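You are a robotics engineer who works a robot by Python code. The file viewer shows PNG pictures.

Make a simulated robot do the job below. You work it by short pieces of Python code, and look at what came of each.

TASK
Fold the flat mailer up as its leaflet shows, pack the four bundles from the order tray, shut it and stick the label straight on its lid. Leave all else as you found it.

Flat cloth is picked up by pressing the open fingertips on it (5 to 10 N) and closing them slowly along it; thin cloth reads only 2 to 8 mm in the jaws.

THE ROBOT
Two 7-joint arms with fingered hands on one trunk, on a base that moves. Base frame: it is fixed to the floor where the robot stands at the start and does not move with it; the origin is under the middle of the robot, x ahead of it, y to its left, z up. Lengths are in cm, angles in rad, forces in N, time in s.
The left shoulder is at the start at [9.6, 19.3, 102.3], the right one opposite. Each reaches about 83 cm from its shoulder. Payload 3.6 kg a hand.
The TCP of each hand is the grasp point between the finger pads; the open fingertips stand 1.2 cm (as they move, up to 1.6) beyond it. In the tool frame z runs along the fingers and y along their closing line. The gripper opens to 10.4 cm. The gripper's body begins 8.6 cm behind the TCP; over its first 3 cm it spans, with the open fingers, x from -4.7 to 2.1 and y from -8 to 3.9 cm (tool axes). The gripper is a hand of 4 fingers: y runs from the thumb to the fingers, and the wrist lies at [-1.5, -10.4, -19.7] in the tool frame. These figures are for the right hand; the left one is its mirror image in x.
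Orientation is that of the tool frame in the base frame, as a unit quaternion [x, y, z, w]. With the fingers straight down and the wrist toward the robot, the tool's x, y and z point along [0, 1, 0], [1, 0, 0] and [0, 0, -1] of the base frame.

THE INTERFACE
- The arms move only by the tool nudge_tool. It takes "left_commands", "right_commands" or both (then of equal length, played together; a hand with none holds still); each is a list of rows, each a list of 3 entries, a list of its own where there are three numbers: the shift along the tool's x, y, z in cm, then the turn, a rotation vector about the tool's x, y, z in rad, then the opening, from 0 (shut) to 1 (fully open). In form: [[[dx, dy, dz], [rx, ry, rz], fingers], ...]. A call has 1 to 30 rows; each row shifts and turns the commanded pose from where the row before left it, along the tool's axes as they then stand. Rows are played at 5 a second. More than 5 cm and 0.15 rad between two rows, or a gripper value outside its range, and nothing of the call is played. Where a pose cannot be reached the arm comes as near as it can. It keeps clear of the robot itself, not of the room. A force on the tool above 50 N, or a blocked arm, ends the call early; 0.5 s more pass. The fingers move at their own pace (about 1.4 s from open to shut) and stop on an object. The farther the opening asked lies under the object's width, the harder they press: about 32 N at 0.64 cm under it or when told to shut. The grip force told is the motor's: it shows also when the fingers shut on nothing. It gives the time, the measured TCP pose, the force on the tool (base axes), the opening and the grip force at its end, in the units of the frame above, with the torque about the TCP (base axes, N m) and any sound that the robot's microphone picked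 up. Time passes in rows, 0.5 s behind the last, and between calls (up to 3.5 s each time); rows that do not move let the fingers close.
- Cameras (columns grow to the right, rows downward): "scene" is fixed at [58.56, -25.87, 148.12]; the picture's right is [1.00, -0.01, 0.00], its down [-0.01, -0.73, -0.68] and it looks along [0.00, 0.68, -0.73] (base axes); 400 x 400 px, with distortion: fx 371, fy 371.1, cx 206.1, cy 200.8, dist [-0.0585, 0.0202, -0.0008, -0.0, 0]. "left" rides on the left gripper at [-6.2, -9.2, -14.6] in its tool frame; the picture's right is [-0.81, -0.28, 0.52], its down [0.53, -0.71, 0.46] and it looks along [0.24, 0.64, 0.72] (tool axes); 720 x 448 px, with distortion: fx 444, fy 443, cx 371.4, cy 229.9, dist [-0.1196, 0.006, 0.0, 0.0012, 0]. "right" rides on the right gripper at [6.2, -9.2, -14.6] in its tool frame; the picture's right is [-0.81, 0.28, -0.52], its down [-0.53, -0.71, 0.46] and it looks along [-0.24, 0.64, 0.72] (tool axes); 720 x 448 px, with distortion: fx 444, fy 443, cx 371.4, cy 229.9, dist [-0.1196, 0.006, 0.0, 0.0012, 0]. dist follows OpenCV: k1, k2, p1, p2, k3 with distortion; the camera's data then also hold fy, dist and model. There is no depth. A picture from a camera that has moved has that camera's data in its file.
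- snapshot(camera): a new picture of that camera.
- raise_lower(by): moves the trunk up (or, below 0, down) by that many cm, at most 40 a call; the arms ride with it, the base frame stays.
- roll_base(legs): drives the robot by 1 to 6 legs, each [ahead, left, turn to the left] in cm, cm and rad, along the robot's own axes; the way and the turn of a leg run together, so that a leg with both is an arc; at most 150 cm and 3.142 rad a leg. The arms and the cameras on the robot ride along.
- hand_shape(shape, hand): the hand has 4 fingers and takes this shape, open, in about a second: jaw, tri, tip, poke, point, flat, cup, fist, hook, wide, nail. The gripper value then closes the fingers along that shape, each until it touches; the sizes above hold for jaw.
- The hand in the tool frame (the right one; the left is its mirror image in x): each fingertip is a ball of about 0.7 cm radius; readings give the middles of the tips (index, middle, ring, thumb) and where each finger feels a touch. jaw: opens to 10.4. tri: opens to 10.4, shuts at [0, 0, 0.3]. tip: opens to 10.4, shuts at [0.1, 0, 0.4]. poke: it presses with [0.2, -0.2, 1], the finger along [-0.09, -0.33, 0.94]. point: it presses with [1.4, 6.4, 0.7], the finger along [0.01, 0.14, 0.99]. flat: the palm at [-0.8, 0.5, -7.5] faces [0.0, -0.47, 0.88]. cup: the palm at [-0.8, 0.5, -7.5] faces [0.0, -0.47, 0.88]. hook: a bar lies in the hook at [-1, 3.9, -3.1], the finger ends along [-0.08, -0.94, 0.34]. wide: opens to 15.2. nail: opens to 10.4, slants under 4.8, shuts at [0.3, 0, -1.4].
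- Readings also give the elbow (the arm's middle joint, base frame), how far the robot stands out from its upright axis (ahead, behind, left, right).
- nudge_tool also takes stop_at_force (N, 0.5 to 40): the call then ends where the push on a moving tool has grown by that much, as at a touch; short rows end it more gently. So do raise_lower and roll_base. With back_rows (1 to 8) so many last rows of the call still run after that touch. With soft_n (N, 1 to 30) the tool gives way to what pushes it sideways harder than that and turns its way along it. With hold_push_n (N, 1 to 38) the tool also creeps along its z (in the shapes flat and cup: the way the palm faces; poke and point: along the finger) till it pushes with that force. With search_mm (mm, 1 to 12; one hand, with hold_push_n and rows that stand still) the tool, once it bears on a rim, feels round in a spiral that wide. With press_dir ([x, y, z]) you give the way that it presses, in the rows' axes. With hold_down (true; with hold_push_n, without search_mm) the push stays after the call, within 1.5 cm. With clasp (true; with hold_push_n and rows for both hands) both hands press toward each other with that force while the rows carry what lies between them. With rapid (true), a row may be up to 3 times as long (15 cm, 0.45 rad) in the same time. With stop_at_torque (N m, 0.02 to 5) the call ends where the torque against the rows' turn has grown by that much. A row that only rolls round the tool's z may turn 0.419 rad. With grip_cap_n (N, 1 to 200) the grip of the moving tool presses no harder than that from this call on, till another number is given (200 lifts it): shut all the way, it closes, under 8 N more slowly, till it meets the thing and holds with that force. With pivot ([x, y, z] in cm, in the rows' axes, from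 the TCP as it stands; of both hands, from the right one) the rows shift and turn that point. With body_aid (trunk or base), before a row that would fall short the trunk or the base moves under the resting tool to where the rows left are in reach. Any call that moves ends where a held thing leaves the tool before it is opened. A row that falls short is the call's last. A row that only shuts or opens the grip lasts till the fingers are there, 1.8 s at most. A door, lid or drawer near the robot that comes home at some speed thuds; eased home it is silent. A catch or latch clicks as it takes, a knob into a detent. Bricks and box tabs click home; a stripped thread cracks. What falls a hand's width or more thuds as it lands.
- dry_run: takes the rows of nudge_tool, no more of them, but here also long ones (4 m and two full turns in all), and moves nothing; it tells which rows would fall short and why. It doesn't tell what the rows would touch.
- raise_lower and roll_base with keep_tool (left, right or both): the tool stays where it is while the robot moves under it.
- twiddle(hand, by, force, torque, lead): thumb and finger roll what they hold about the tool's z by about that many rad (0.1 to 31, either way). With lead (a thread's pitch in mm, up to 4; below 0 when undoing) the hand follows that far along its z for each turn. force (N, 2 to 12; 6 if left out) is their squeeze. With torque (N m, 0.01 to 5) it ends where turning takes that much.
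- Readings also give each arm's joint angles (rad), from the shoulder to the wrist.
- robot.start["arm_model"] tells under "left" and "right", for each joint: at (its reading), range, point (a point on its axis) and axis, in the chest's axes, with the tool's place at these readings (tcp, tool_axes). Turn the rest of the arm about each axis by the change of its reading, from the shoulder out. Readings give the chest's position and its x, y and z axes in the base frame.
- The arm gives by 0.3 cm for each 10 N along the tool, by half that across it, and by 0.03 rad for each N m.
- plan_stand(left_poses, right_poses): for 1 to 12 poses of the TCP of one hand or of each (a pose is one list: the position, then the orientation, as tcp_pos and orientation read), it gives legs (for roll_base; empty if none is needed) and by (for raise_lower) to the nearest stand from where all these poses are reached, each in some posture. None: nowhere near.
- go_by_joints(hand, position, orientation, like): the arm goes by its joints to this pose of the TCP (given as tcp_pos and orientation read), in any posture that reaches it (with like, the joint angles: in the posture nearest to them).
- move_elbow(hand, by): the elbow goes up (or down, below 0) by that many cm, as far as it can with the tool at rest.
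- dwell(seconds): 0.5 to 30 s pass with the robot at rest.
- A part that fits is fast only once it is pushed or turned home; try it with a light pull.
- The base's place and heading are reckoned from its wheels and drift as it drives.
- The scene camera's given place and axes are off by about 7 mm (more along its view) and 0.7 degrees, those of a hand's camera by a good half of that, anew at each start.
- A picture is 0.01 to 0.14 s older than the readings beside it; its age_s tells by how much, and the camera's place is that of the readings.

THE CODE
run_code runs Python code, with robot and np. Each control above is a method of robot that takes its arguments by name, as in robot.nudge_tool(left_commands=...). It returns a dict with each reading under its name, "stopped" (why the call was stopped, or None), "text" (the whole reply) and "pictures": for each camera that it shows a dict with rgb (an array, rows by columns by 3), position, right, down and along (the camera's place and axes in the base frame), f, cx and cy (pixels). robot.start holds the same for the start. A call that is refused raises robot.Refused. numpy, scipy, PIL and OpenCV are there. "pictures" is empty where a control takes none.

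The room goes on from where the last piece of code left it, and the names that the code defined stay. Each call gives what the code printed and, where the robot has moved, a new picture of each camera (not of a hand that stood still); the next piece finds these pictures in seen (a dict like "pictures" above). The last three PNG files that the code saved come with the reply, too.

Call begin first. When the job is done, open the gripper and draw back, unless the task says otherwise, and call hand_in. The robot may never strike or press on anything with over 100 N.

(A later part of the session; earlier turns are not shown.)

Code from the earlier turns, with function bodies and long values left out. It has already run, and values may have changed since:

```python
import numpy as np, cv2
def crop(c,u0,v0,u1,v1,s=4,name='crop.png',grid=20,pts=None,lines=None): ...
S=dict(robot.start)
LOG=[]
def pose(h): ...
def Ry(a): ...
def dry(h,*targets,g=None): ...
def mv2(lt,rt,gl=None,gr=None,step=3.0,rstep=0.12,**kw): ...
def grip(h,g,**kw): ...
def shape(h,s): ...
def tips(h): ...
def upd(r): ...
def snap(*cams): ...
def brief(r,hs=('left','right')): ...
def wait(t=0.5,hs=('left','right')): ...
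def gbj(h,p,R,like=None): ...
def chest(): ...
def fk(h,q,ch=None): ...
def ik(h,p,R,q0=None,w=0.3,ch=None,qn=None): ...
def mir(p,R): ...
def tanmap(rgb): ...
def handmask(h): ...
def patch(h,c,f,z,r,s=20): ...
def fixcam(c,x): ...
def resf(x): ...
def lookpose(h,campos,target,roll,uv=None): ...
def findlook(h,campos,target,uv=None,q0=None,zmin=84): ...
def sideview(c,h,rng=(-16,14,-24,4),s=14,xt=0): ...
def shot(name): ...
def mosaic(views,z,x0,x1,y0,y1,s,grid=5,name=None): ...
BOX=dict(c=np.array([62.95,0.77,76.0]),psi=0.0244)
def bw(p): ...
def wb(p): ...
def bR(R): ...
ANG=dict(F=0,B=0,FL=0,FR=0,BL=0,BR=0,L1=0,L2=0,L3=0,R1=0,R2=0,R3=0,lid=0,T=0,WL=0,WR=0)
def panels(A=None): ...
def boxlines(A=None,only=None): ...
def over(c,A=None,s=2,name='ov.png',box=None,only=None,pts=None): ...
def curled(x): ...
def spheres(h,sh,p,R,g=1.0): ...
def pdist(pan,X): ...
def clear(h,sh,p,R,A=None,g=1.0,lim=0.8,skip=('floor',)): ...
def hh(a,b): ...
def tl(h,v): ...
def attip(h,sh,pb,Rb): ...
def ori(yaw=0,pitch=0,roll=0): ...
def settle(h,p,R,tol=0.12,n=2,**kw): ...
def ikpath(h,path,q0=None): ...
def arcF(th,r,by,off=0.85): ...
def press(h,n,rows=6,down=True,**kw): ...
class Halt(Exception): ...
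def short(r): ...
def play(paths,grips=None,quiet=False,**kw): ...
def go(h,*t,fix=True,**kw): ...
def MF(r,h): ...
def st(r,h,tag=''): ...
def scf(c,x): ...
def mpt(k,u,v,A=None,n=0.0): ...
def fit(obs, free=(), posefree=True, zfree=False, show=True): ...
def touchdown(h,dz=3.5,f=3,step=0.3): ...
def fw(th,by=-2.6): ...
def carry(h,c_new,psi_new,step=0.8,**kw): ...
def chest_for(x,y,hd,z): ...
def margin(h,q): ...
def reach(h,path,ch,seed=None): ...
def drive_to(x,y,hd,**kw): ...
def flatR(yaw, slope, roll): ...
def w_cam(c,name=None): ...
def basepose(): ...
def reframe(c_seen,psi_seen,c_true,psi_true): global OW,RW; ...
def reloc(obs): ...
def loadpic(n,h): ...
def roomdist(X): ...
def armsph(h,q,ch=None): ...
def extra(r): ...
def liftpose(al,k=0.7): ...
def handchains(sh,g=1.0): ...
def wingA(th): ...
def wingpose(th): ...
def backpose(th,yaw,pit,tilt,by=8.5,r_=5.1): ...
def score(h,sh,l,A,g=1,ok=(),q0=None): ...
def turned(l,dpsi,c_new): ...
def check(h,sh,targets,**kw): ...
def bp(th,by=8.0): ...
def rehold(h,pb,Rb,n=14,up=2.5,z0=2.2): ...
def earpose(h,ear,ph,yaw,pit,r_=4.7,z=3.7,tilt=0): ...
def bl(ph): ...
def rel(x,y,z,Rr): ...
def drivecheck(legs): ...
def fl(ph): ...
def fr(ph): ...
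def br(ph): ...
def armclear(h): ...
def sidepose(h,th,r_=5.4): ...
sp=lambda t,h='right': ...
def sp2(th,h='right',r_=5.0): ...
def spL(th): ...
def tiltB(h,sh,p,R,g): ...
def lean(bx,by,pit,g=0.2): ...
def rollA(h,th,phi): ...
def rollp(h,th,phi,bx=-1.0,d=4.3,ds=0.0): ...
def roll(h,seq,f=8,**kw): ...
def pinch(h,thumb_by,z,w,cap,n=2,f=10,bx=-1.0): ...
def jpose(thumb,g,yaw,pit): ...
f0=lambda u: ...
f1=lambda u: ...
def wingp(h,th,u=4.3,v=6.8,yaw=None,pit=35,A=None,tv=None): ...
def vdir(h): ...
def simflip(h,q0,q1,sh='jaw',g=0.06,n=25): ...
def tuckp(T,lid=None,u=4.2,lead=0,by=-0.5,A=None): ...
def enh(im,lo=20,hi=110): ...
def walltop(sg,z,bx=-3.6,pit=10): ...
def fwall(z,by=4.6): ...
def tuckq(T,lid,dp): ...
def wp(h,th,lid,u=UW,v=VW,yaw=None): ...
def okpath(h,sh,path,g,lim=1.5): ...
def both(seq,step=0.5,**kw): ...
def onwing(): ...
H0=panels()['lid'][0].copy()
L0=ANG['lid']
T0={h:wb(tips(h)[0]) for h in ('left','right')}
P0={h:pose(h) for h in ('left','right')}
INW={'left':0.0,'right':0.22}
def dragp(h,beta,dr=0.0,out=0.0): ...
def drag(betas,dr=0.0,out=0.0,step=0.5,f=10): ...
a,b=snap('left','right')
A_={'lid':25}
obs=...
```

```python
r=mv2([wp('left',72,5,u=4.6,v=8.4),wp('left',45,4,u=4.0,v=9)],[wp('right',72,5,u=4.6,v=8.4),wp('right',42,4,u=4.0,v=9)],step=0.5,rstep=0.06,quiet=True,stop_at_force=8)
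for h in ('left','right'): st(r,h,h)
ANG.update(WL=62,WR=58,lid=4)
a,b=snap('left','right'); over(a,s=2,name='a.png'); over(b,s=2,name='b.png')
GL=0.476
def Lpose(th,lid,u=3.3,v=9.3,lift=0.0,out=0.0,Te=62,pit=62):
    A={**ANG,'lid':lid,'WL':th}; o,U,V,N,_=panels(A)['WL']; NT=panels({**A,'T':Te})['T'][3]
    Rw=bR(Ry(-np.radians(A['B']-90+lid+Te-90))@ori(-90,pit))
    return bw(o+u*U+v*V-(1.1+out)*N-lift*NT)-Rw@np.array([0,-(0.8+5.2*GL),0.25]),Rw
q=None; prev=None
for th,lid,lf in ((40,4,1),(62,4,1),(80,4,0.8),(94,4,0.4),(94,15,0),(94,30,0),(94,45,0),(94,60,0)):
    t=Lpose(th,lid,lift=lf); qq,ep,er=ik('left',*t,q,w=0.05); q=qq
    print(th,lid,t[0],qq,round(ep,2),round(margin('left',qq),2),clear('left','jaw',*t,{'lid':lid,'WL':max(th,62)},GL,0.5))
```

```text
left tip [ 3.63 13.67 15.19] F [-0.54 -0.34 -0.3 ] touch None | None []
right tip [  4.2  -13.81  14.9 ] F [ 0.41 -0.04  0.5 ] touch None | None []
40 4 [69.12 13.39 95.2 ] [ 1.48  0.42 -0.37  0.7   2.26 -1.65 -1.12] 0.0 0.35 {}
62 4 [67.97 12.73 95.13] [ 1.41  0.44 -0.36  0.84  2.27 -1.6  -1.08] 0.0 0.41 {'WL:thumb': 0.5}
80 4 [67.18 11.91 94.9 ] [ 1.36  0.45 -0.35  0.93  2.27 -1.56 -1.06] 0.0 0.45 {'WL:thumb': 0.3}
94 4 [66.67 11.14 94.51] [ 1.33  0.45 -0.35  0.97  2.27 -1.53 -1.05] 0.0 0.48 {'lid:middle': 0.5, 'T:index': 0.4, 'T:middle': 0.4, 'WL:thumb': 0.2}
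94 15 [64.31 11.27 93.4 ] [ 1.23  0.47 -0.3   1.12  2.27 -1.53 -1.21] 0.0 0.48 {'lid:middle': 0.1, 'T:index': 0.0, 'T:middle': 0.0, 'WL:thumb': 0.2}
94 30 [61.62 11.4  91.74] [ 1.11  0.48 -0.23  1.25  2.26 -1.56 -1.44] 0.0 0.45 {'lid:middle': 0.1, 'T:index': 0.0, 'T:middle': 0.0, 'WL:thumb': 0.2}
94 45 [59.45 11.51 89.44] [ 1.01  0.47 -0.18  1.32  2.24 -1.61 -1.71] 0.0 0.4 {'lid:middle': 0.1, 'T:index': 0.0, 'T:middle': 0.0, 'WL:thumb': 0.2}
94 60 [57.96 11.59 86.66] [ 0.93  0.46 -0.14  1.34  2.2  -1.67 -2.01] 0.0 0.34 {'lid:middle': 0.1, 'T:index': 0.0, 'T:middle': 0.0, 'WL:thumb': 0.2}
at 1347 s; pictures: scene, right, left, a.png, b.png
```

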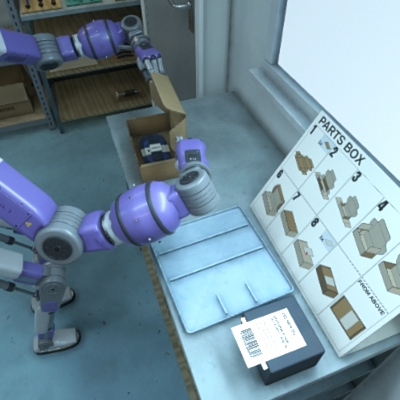

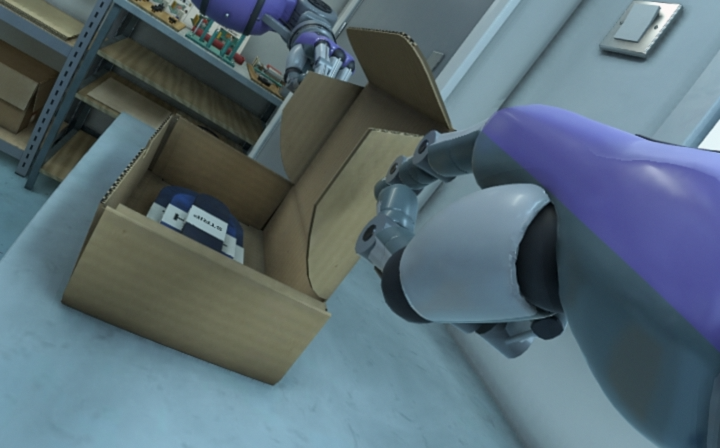

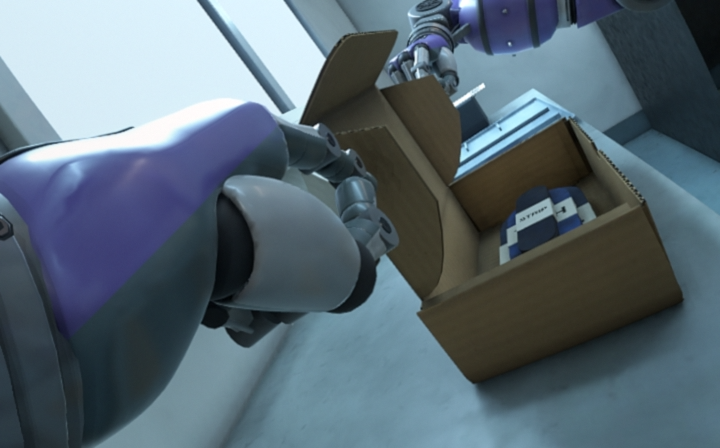

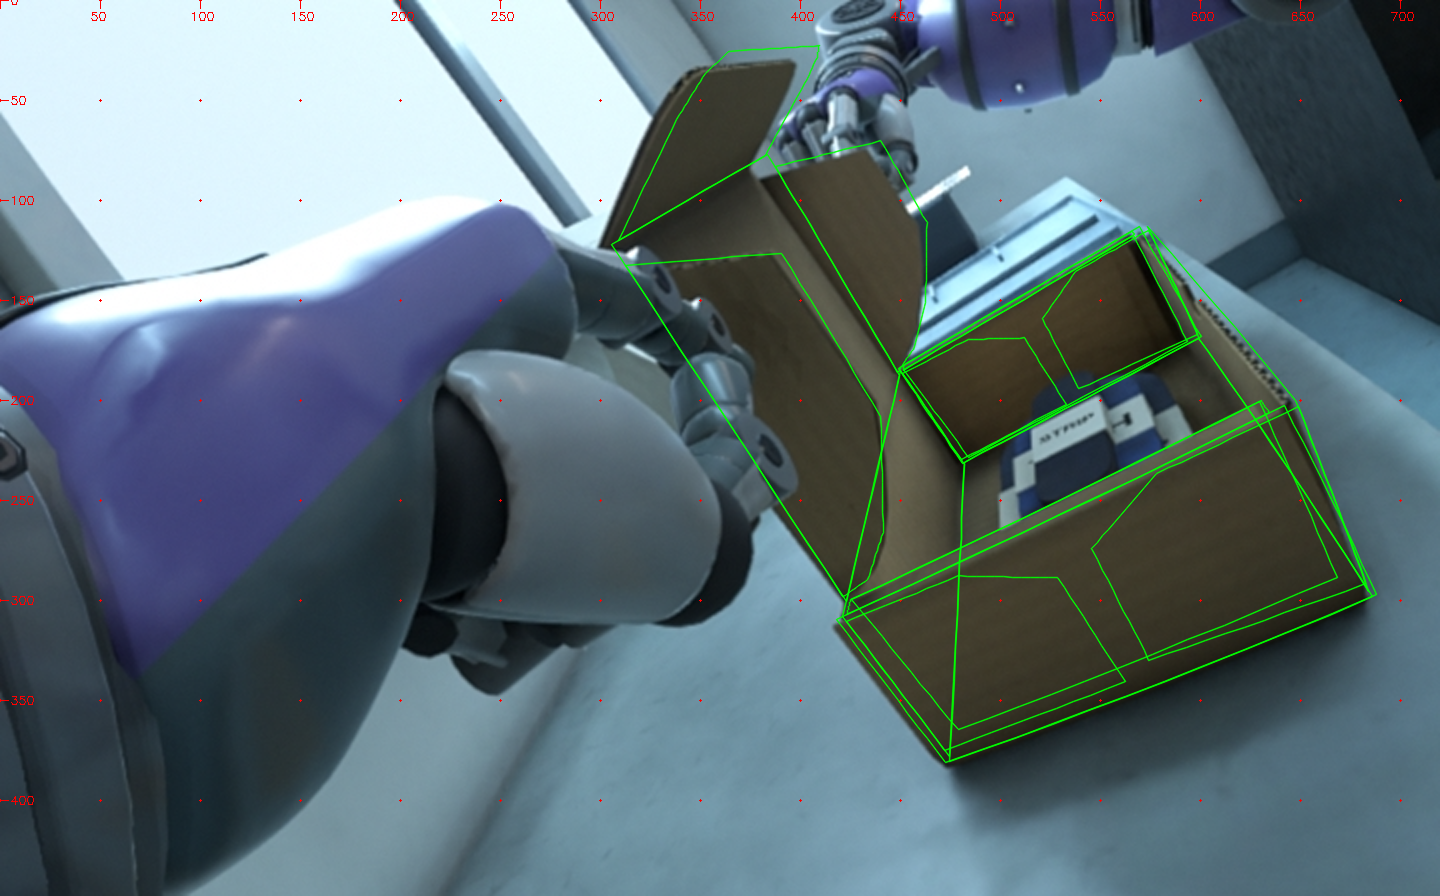

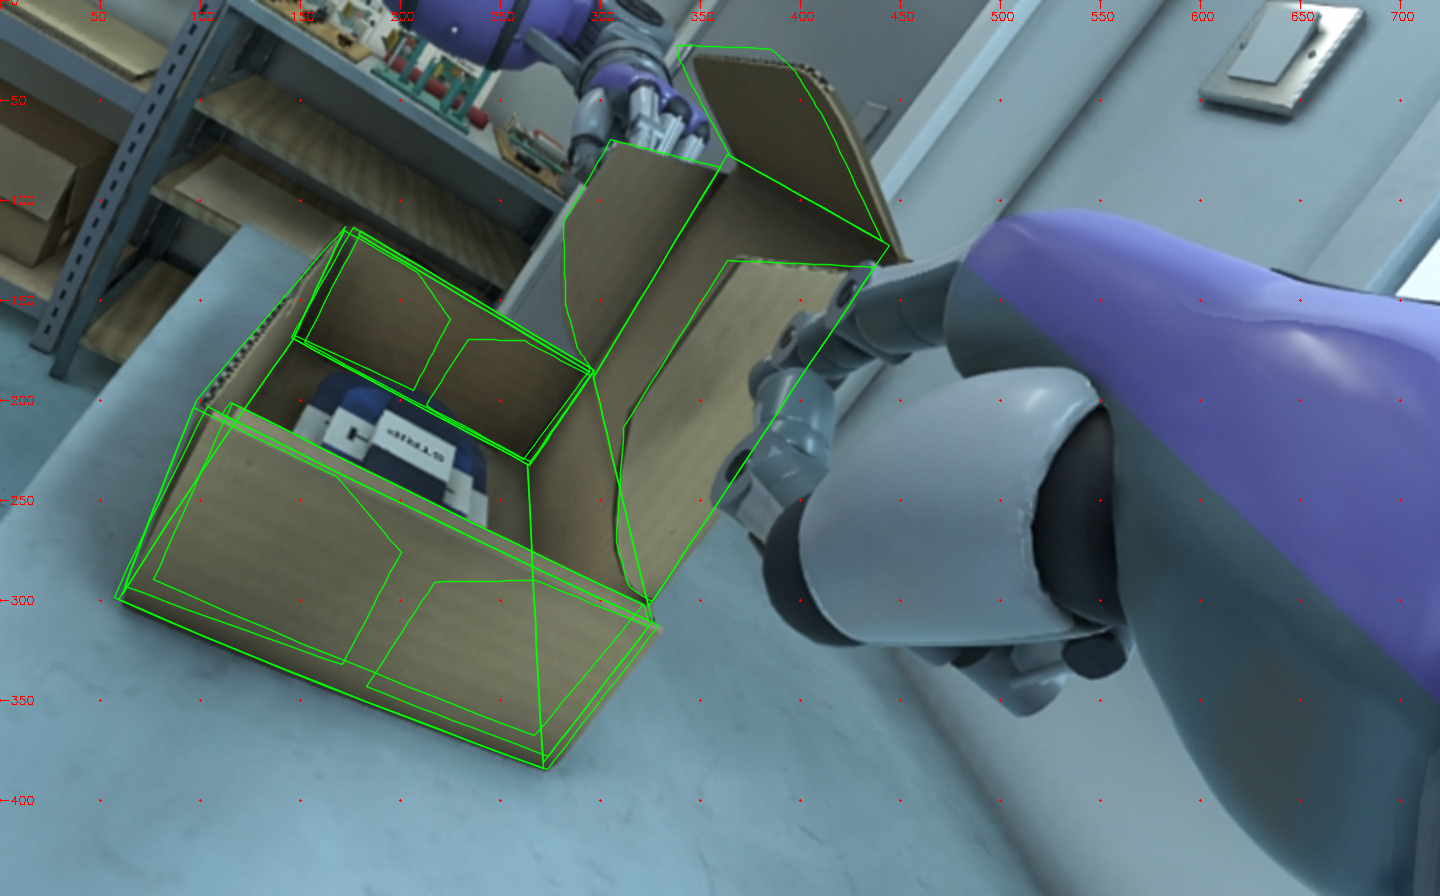

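```python
obs=[(a,('L1',0,-6.78,-0.15),(683,300)),(a,('L1',0,6.78,-0.15),(473,383)),(a,('L1',6.5,6.78,-0.15),(416,314)),(a,('F',6.3,11),(644,202)),(a,('WL',5.4,10.5),(388,127)),(a,('WR',5.4,10.5),(433,76)),(a,('lid',12.9,-10.2),(376,86)),
     (b,('R1',0,-6.78,-0.15),(61,301)),(b,('R1',0,6.78,-0.15),(275,385)),(b,('R1',6.5,6.78,-0.15),(332,314)),(b,('WR',5.4,10.5),(367,128)),(b,('WL',5.4,10.5),(308,71)),(b,('lid',12.9,10.2),(368,83)),
     (a,('T',5.7,5),('T',5.7,-5),(375,31)),(b,('T',5.7,5),('T',5.7,-5),(370,29))]
fit(obs,free=['lid','WL','WR','T'])
pL,RL=pose('left'); go('left',(pL+[-1,5,3],RL))
shape('left','jaw'); grip('left',GL,grip_cap_n=32); upd(robot.dwell(seconds=1.0))
t=Lpose(42,ANG['lid'],lift=1.0); far=(t[0]+[0,6,1],t[1])
check('left','jaw',[far,t],g=GL); print(dry('left',far,t))
```

```text
fit c [62.34  1.7  76.05] psi -2.66 deg {'lid': np.float64(2.0), 'WL': np.float64(69.1), 'WR': np.float64(64.6), 'T': np.float64(64.5)} res [ 3.3  0.4 -3.   1.9 -2.2 -2.2  0.4 -0.4 -1.6 -3.4  2.5 -4.8  0.9 -5.  -0.1  0.3  1.7  0.8  1.6 -0.9  0.8 -0.3  0.6 -1.1  0.3 -2.6  0.5 -0.5]
  left at [66.04 25.32 90.59] err [-0.02 -0.01 -0.04] F=[-0.16 -0.16  0.2 ] q=[ 1.32  0.79 -0.4   1.12  2.1  -1.54 -1.37]
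left jaw None [[-0.6, 5.73, 0.3], [1.09, 5.59, 0.53], [2.56, 5.4, 0.16], [-0.14, -5.57, 0.3]]
t=1350.6 stop=None
  left p=[66.06 25.27 90.54] F=[0.13 0.06 0.2 ] T=[ 0.03 -0.02  0.  ] w=4.85 gf=0.1
  ! left_mean force: [0.13, 0.08, -0.09]
  ! right_mean force: [-0.21, 0.25, 0.08]
  ! stops so far: 1
check left n=8 reach err 0.26 margin 0.11 qend [ 1.52  0.4  -0.4   0.63  2.26 -1.66 -1.12] {'ARM/handle': (2.4, 4)}
every row is in reach
left fingertips at the last pose, as now bent (base frame): [[48.5, 73.5, 97.9], [49.9, 74.0, 97.2], [51.3, 74.7, 96.7], [45.7, 76.0, 92.6]]
at 1352 s; pictures: scene, left
```

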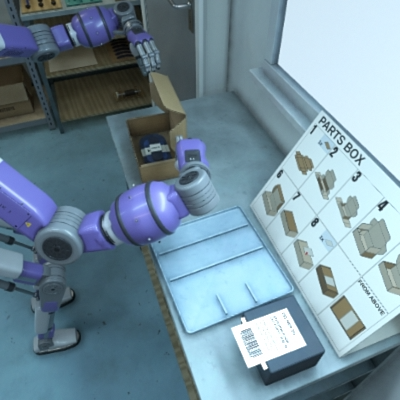

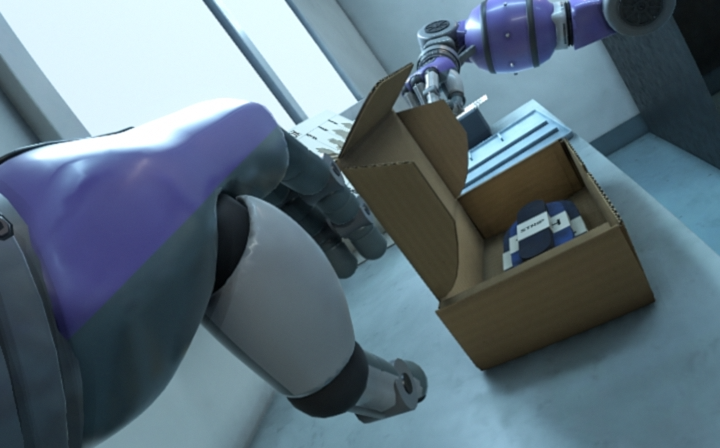

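```python
print(S['left_fingertips'])
THL=np.array(S['left_fingertips'][3])
def Lpose(th,lid,u=3.5,v=9.3,lift=0.0,out=0.0,Te=64,pit=62,yaw=-76):
    A={**ANG,'lid':lid,'WL':th}; o,U,V,N,_=panels(A)['WL']; NT=panels({**A,'T':Te})['T'][3]
    Rw=bR(Ry(-np.radians(A['B']-90+lid+Te-90))@ori(yaw,pit))
    return bw(o+u*U+v*V-(1.05+out)*N-lift*NT)-Rw@THL,Rw
def ontuck(p,R,A=None):
    o,U,V,N,_=panels(A)['T']; d=wb(p+np.array(S['left_fingertips'])[:3]@R.T)-o; return np.c_[d@U,d@V,d@N].round(2)
print(ontuck(*Lpose(94,2),{'lid':2}))
t=Lpose(52,ANG['lid'],lift=1.0); far=(t[0]+[-1.5,5,1],t[1])
check('left','jaw',[far,t],g=GL); print(dry('left',far,t))
```

```text
[[-0.64, 3.2, 0.43], [1.15, 3.18, 0.41], [2.75, 3.26, 0.0], [-0.03, -3.36, 0.34]]
[[ 1.44  7.79 -0.96]
 [-0.29  8.25 -0.94]
 [-1.76  8.95 -1.19]]
check left n=7 reach err 0.00 margin 0.49 qend [ 1.27  0.58 -0.39  1.18  2.25 -1.25 -0.98] {}
every row is in reach
left fingertips at the last pose, as now bent (base frame): [[48.4, 73.3, 97.8], [49.7, 74.1, 97.1], [50.9, 75.2, 96.7], [45.1, 75.6, 92.6]]
at 1352 s; pictures: scene
```

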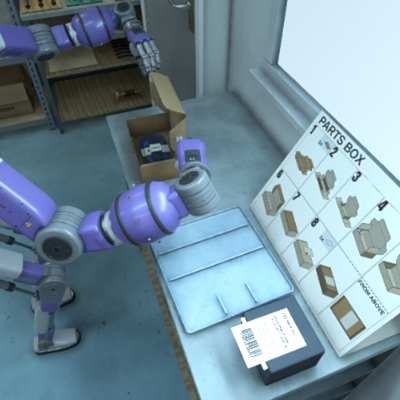

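```python
go('left',far,t,step=1.5)
a,b,s=snap('left','right','scene'); over(a,s=2,name='a.png'); over(b,s=2,name='b.png'); print(ontuck(*pose('left')))
```

```text
left at [69.2  13.44 95.11] err [ 0.07  0.09 -0.09] F=[-0.07 -0.5   0.5 ] q=[ 1.28  0.58 -0.38  1.17  2.25 -1.27 -0.98]
[[ 0.03 10.06 -2.53]
 [-1.71 10.51 -2.49]
 [-3.19 11.2  -2.74]]
at 1355 s; pictures: scene, left, a.png, b.png
```

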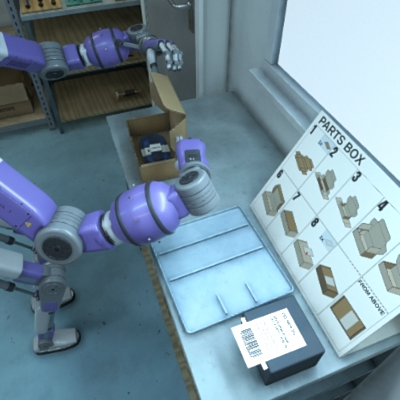

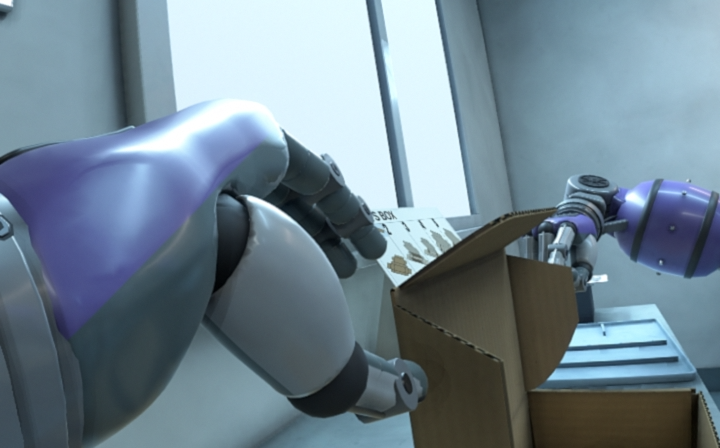

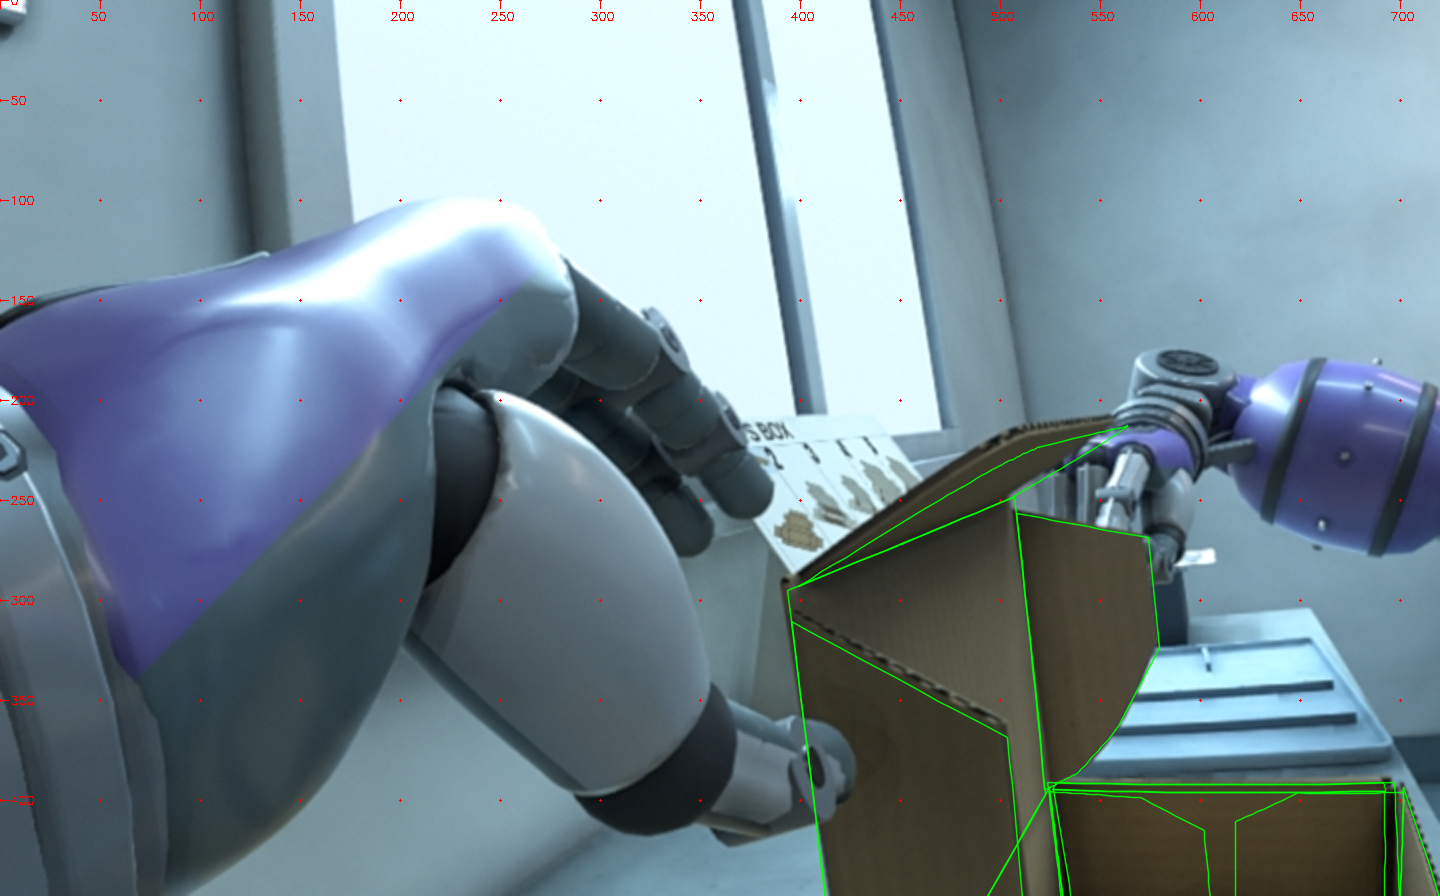

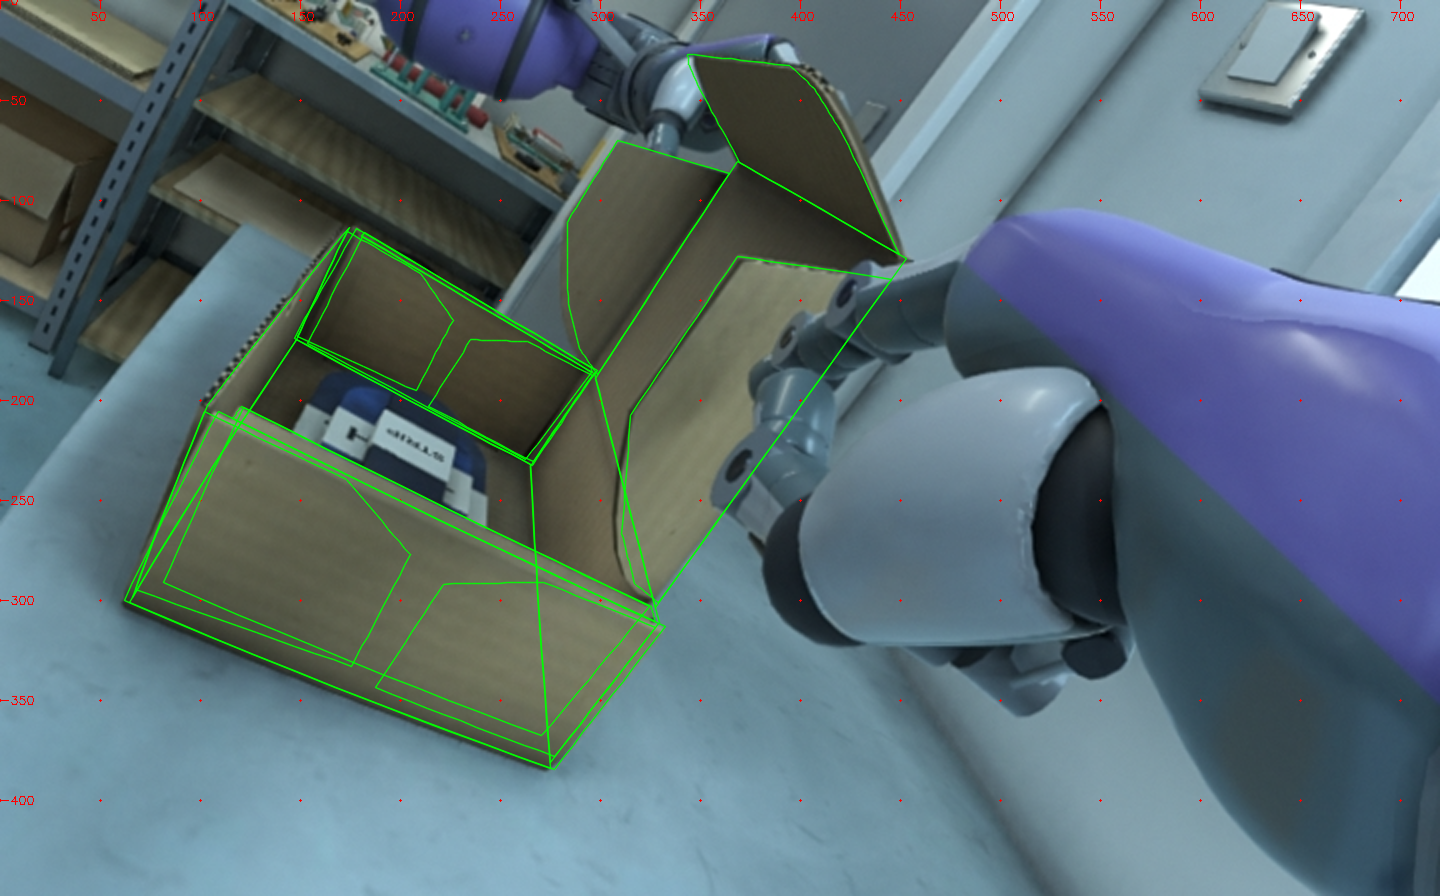

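```python
def drive(seq,step=0.5,f=10,outL=0.0,outR=0.0):
    Ls=[Lpose(th,l,lift=lf,out=outL) for th,l,lf in seq]
    Rs=[wp('right',th-1.5,l,u=3.5,v=9.3,yaw=70) for th,l,lf in seq]; Rs=[(p+bR(np.eye(3))@[0,-outR,0],R) for p,R in Rs]
    r=mv2(Ls,Rs,step=step,rstep=0.05,quiet=True,stop_at_force=f)
    for h in ('left','right'): st(r,h,h)
    return r
r=drive([(55,2,1.0),(66,2,1.0),(76,2.5,0.9),(86,3,0.7),(93,3.5,0.5)])
r=drive([(94,6,0.2),(94,10,0),(94,14,0)])
ANG.update(WL=94,WR=94,lid=14)
a,b=snap('left','right'); over(a,s=2,name='a.png'); over(b,s=2,name='b.png'); print(ontuck(*pose('left')))
```

```text
left tip [ 5.14  7.83 21.14] F [0.77 0.68 0.1 ] touch [None, None, None, [-0.12, -3.02, 0.91]] | None []
right tip [  2.35 -11.07  15.24] F [-0.66 -1.89 -0.3 ] touch [[1.76, 6.68, 0.61], None, None, None] | None []
left tip [ 2.31  7.77 20.04] F [0.98 1.56 1.7 ] touch [[-0.65, 2.76, 0.7], None, None, [-0.17, -2.94, 0.97]] | None []
right tip [  1.04 -11.16  14.63] F [-0.6  -2.01 -0.5 ] touch [[1.83, 6.93, 0.48], None, None, None] | None []
[[ 1.47  7.77 -0.94]
 [-0.25  8.27 -0.93]
 [-1.72  8.99 -1.18]]
at 1360 s; pictures: scene, right, left, a.png, b.png
```

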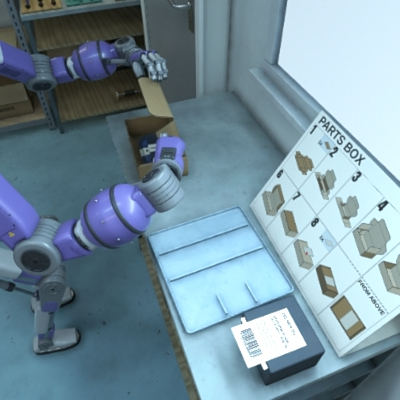

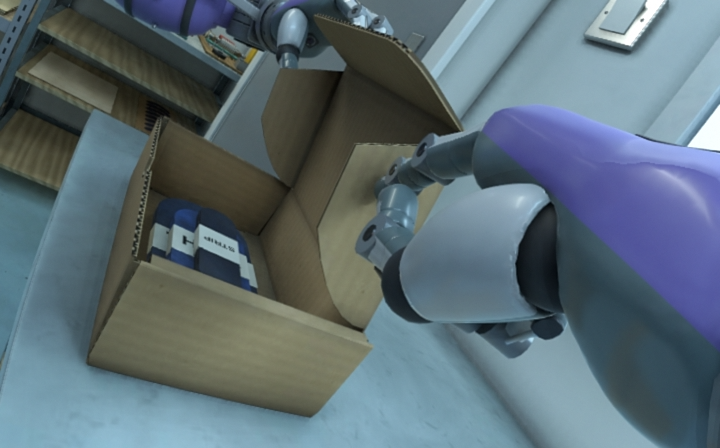

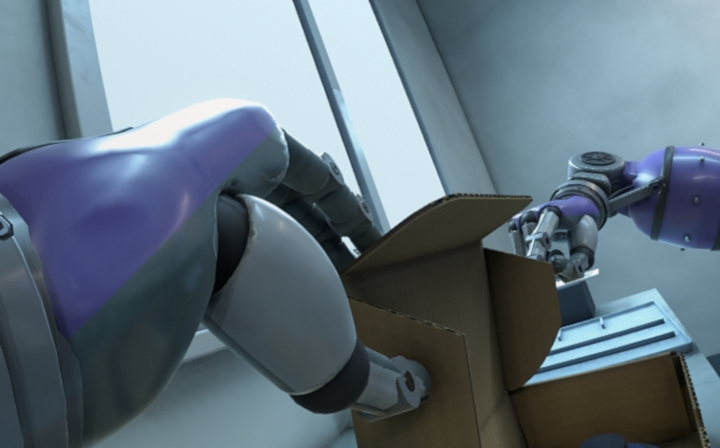

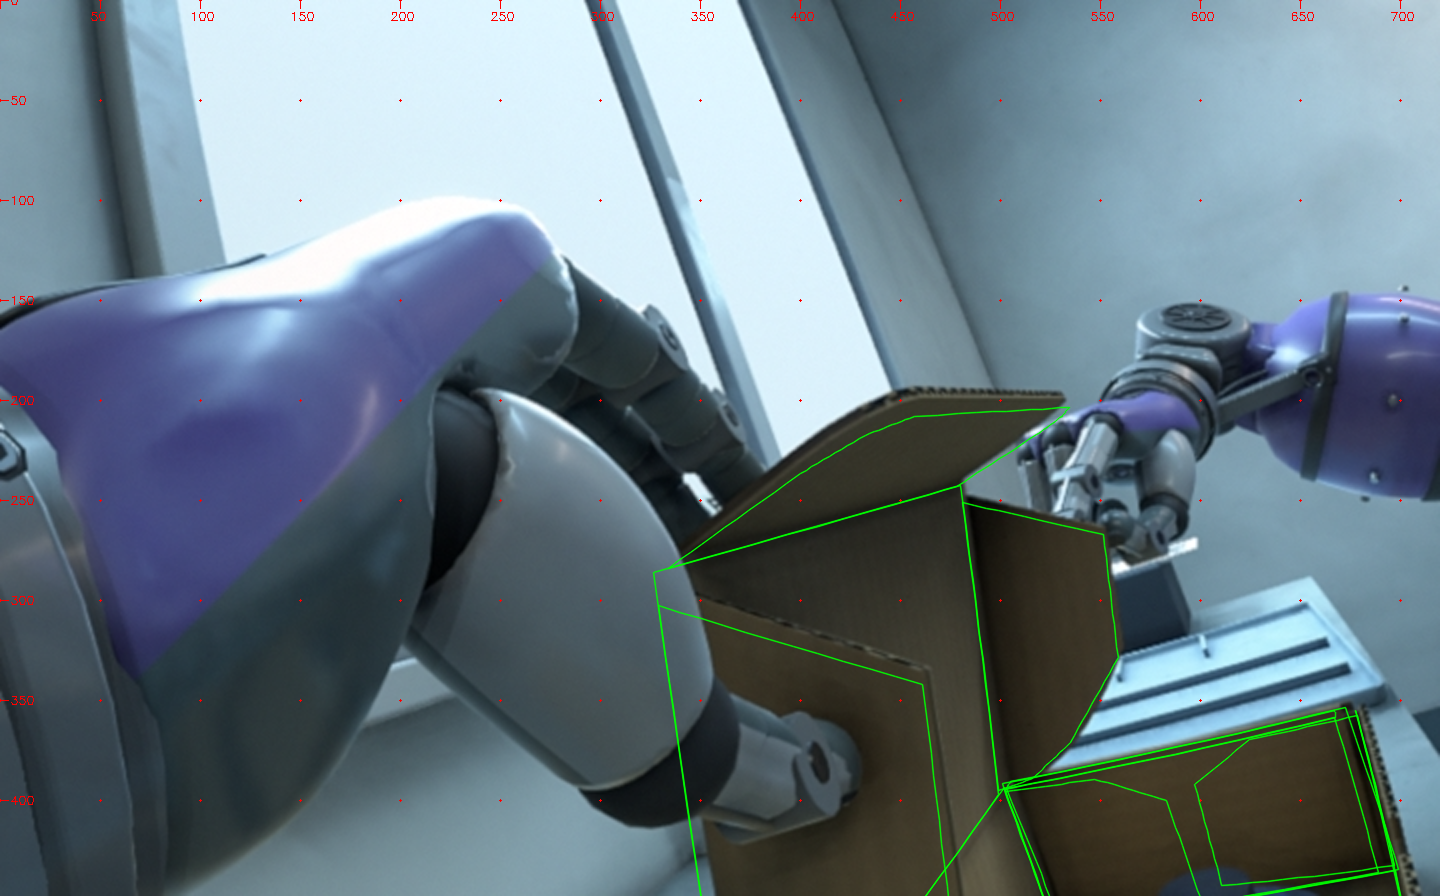

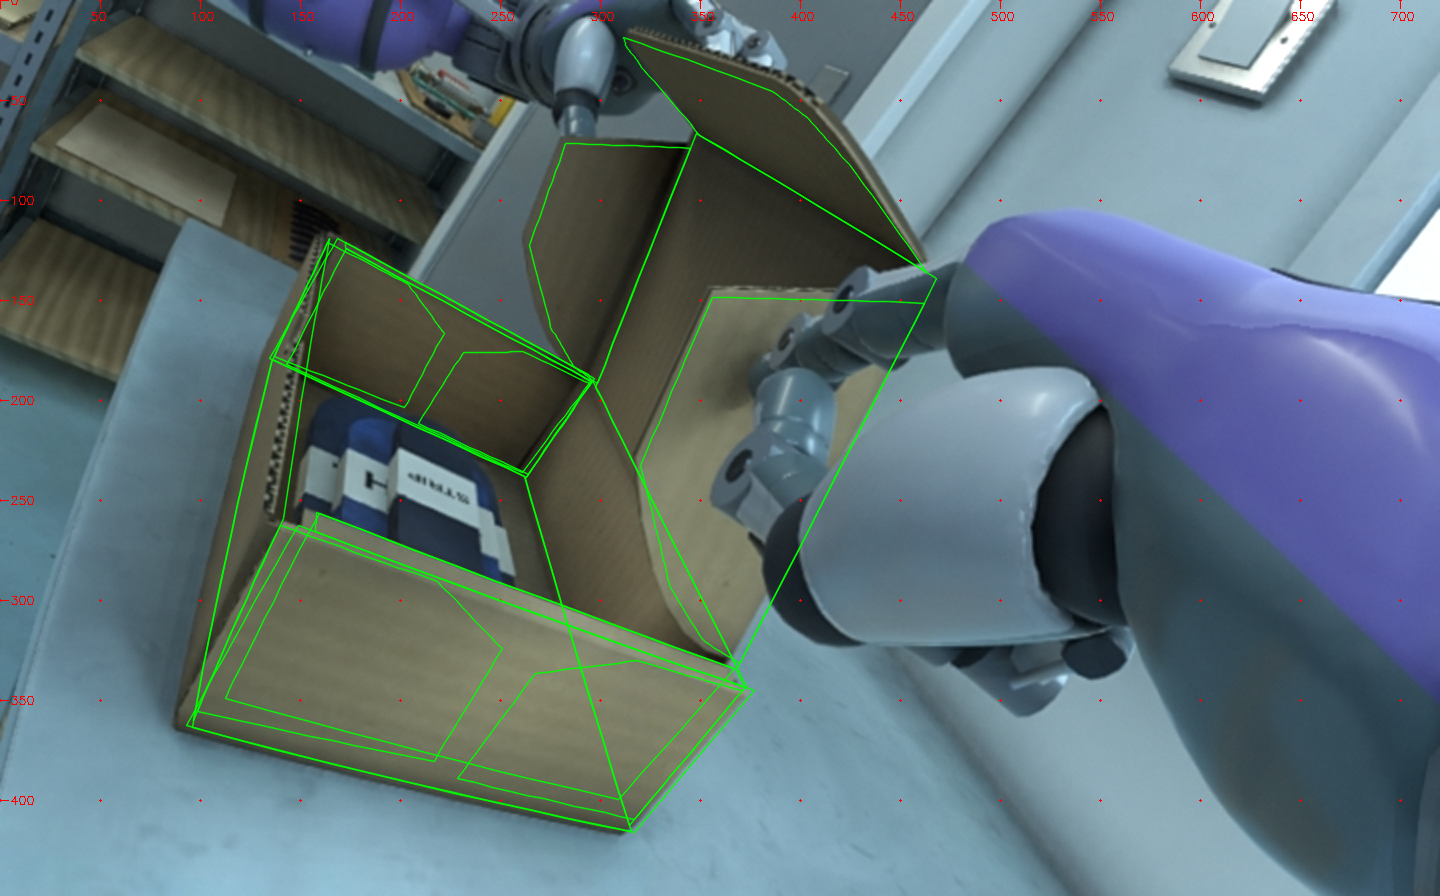

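```python
BOX['c'][0]-=0.25
r=drive([(94,14,0),(94,18,0),(94,22,0)],step=0.4,f=7)
if not r['stopped']: r=drive([(94,26,0),(94,30,0)],step=0.4,f=7)
ANG.update(lid=30)
a,b=snap('left','right'); over(a,s=2,name='a.png'); over(b,s=2,name='b.png'); print(ontuck(*pose('left')))
```

```text
left tip [ 0.59  7.82 19.14] F [1.07 1.53 2.9 ] touch [[-0.6, 2.87, 0.57], None, None, [-0.02, -2.93, 0.94]] | None []
right tip [ -0.14 -10.99  13.31] F [ 0.1  -1.52 -0.6 ] touch [[1.85, 6.76, 0.61], None, None, None] | None []
left tip [-1.36  7.73 18.34] F [0.79 1.63 1.9 ] touch [[-0.65, 2.76, 0.73], None, None, [-0.18, -2.91, 0.91]] | None []
right tip [ -0.84 -10.89  12.5 ] F [-0.41 -1.76  0.1 ] touch [[1.88, 6.84, 0.54], None, None, None] | None []
[[ 1.53  7.73 -0.98]
 [-0.12  8.14 -1.01]
 [-1.6   8.85 -1.26]]
at 1363 s; pictures: scene, right, left, a.png, b.png
```

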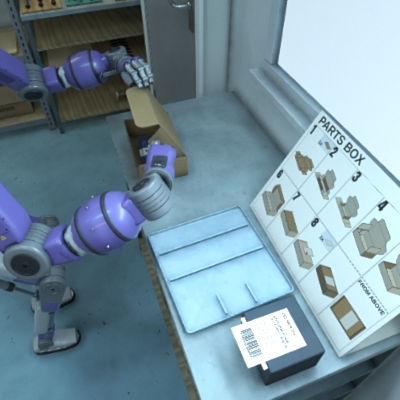

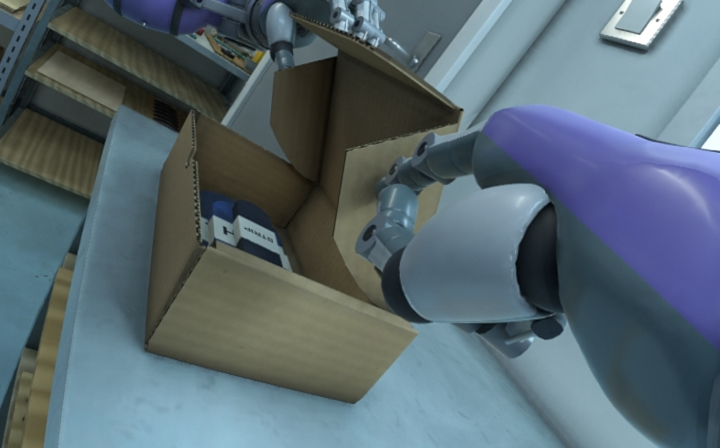

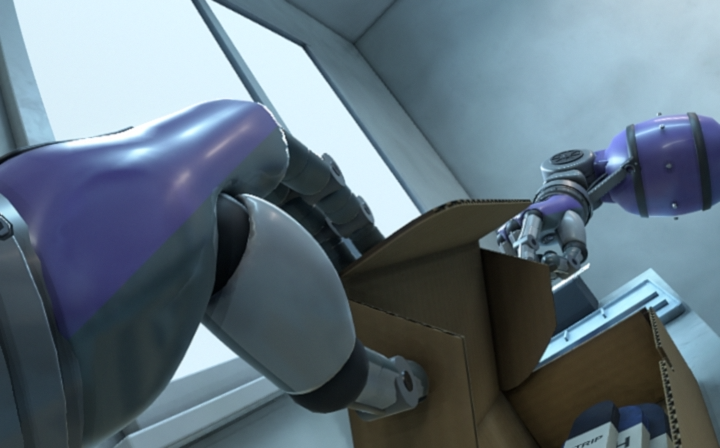

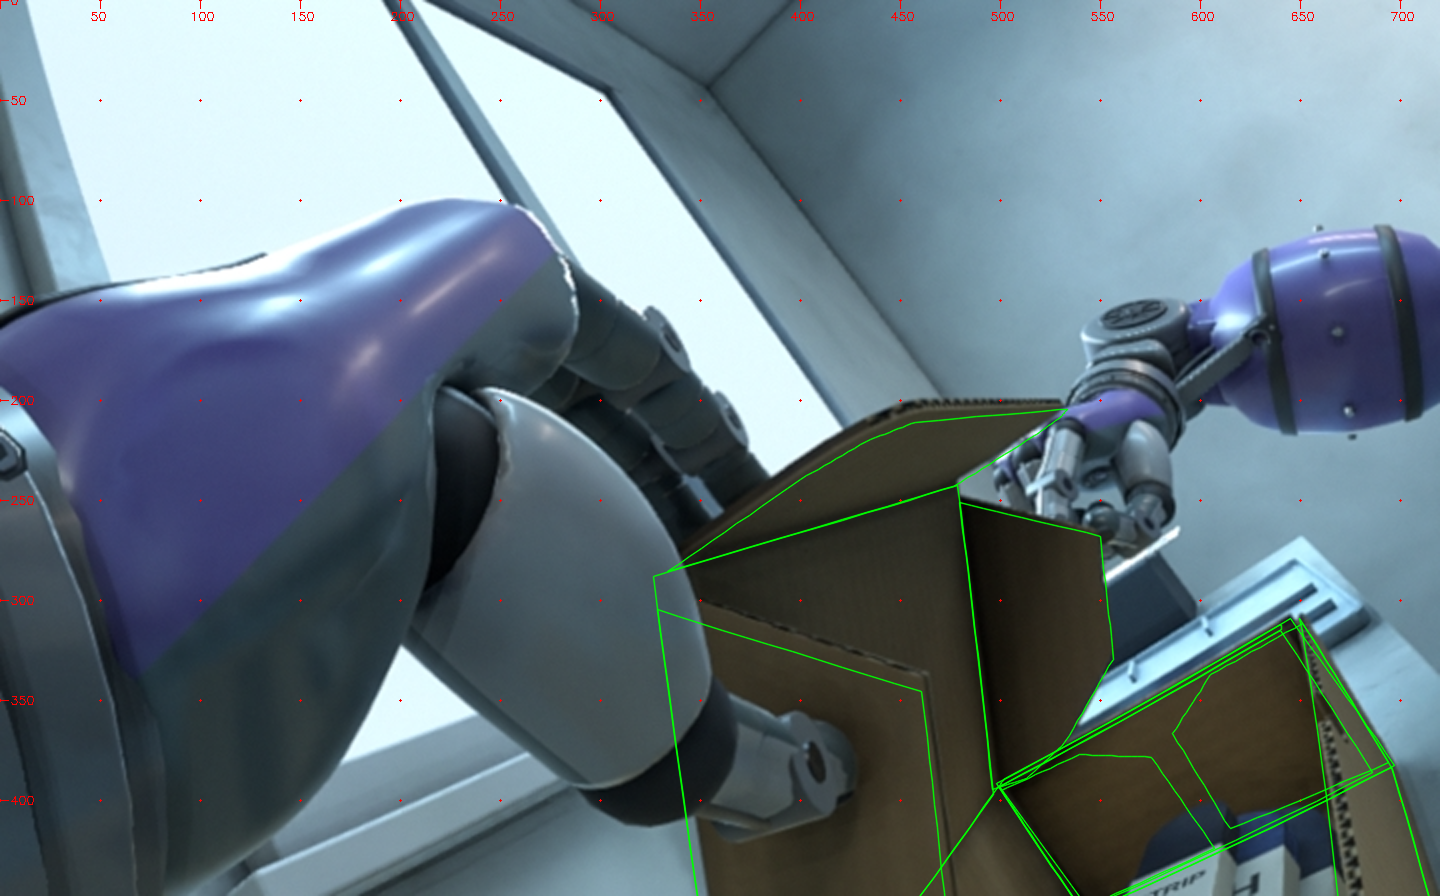

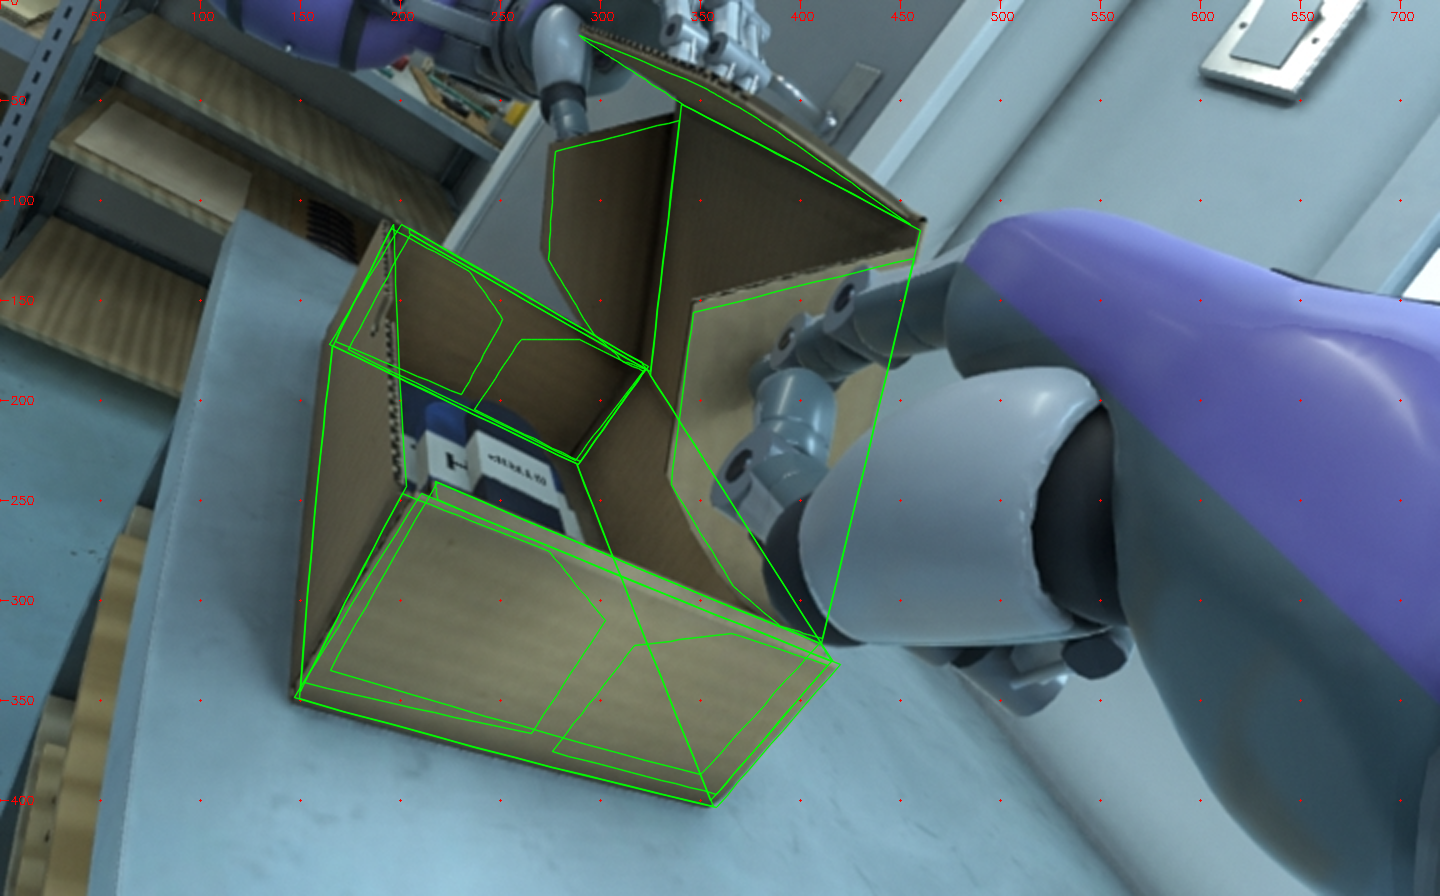

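```python
check('left','jaw',[Lpose(94,45),Lpose(94,58)],g=GL,A=lambda t:{'lid':30+28*t},boxlim=0.0)
r=drive([(93.5,35,0),(93,40,0),(93,45,0)],step=0.4,f=7)
ANG.update(lid=44)
a,b=snap('left','right'); over(b,s=2,name='b0.png')
if not r['stopped']: r=drive([(93,50,0),(92.5,54,0),(92.5,58,0)],step=0.4,f=7)
ANG.update(lid=57,WL=93,WR=93)
a,b=snap('left','right'); over(a,s=2,name='a.png'); over(b,s=2,name='b.png'); print(ontuck(*pose('left')))
```

```text
check left n=4 reach err 0.00 margin 0.55 qend [ 0.76  0.45 -0.07  1.47  2.28 -1.46 -2.07] {'lid:ring': (-0.4, 0), 'T:index': (-0.7, 0), 'T:middle': (-0.7, 0), 'T:ring': (-0.4, 0), 'lid:middle': (-0.1, 2)}
left tip [-3.97  8.04 15.89] F [-1.26  0.02  4.4 ] touch [[-0.57, 2.69, 0.64], [0.83, 2.66, 0.57], None, [-0.26, -3.09, 0.88]] | None []
right tip [ -2.4  -11.28  10.18] F [-0.3  -0.85  0.  ] touch [[1.91, 6.67, 0.63], None, None, None] | None []
left tip [-5.8   7.89 13.22] F [-0.41  2.16  3.  ] touch [[-0.56, 2.57, 0.59], None, None, [-0.3, -3.09, 0.94]] | None []
right tip [ -3.15 -10.99   8.15] F [-0.18 -1.1   0.  ] touch [[1.98, 6.8, 0.44], None, None, None] | None []
[[ 1.48  7.89 -0.76]
 [-0.13  8.35 -0.71]
 [-1.7   9.02 -1.07]]
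at 1368 s; pictures: scene, right, left, b0.png, a.png, b.png
```

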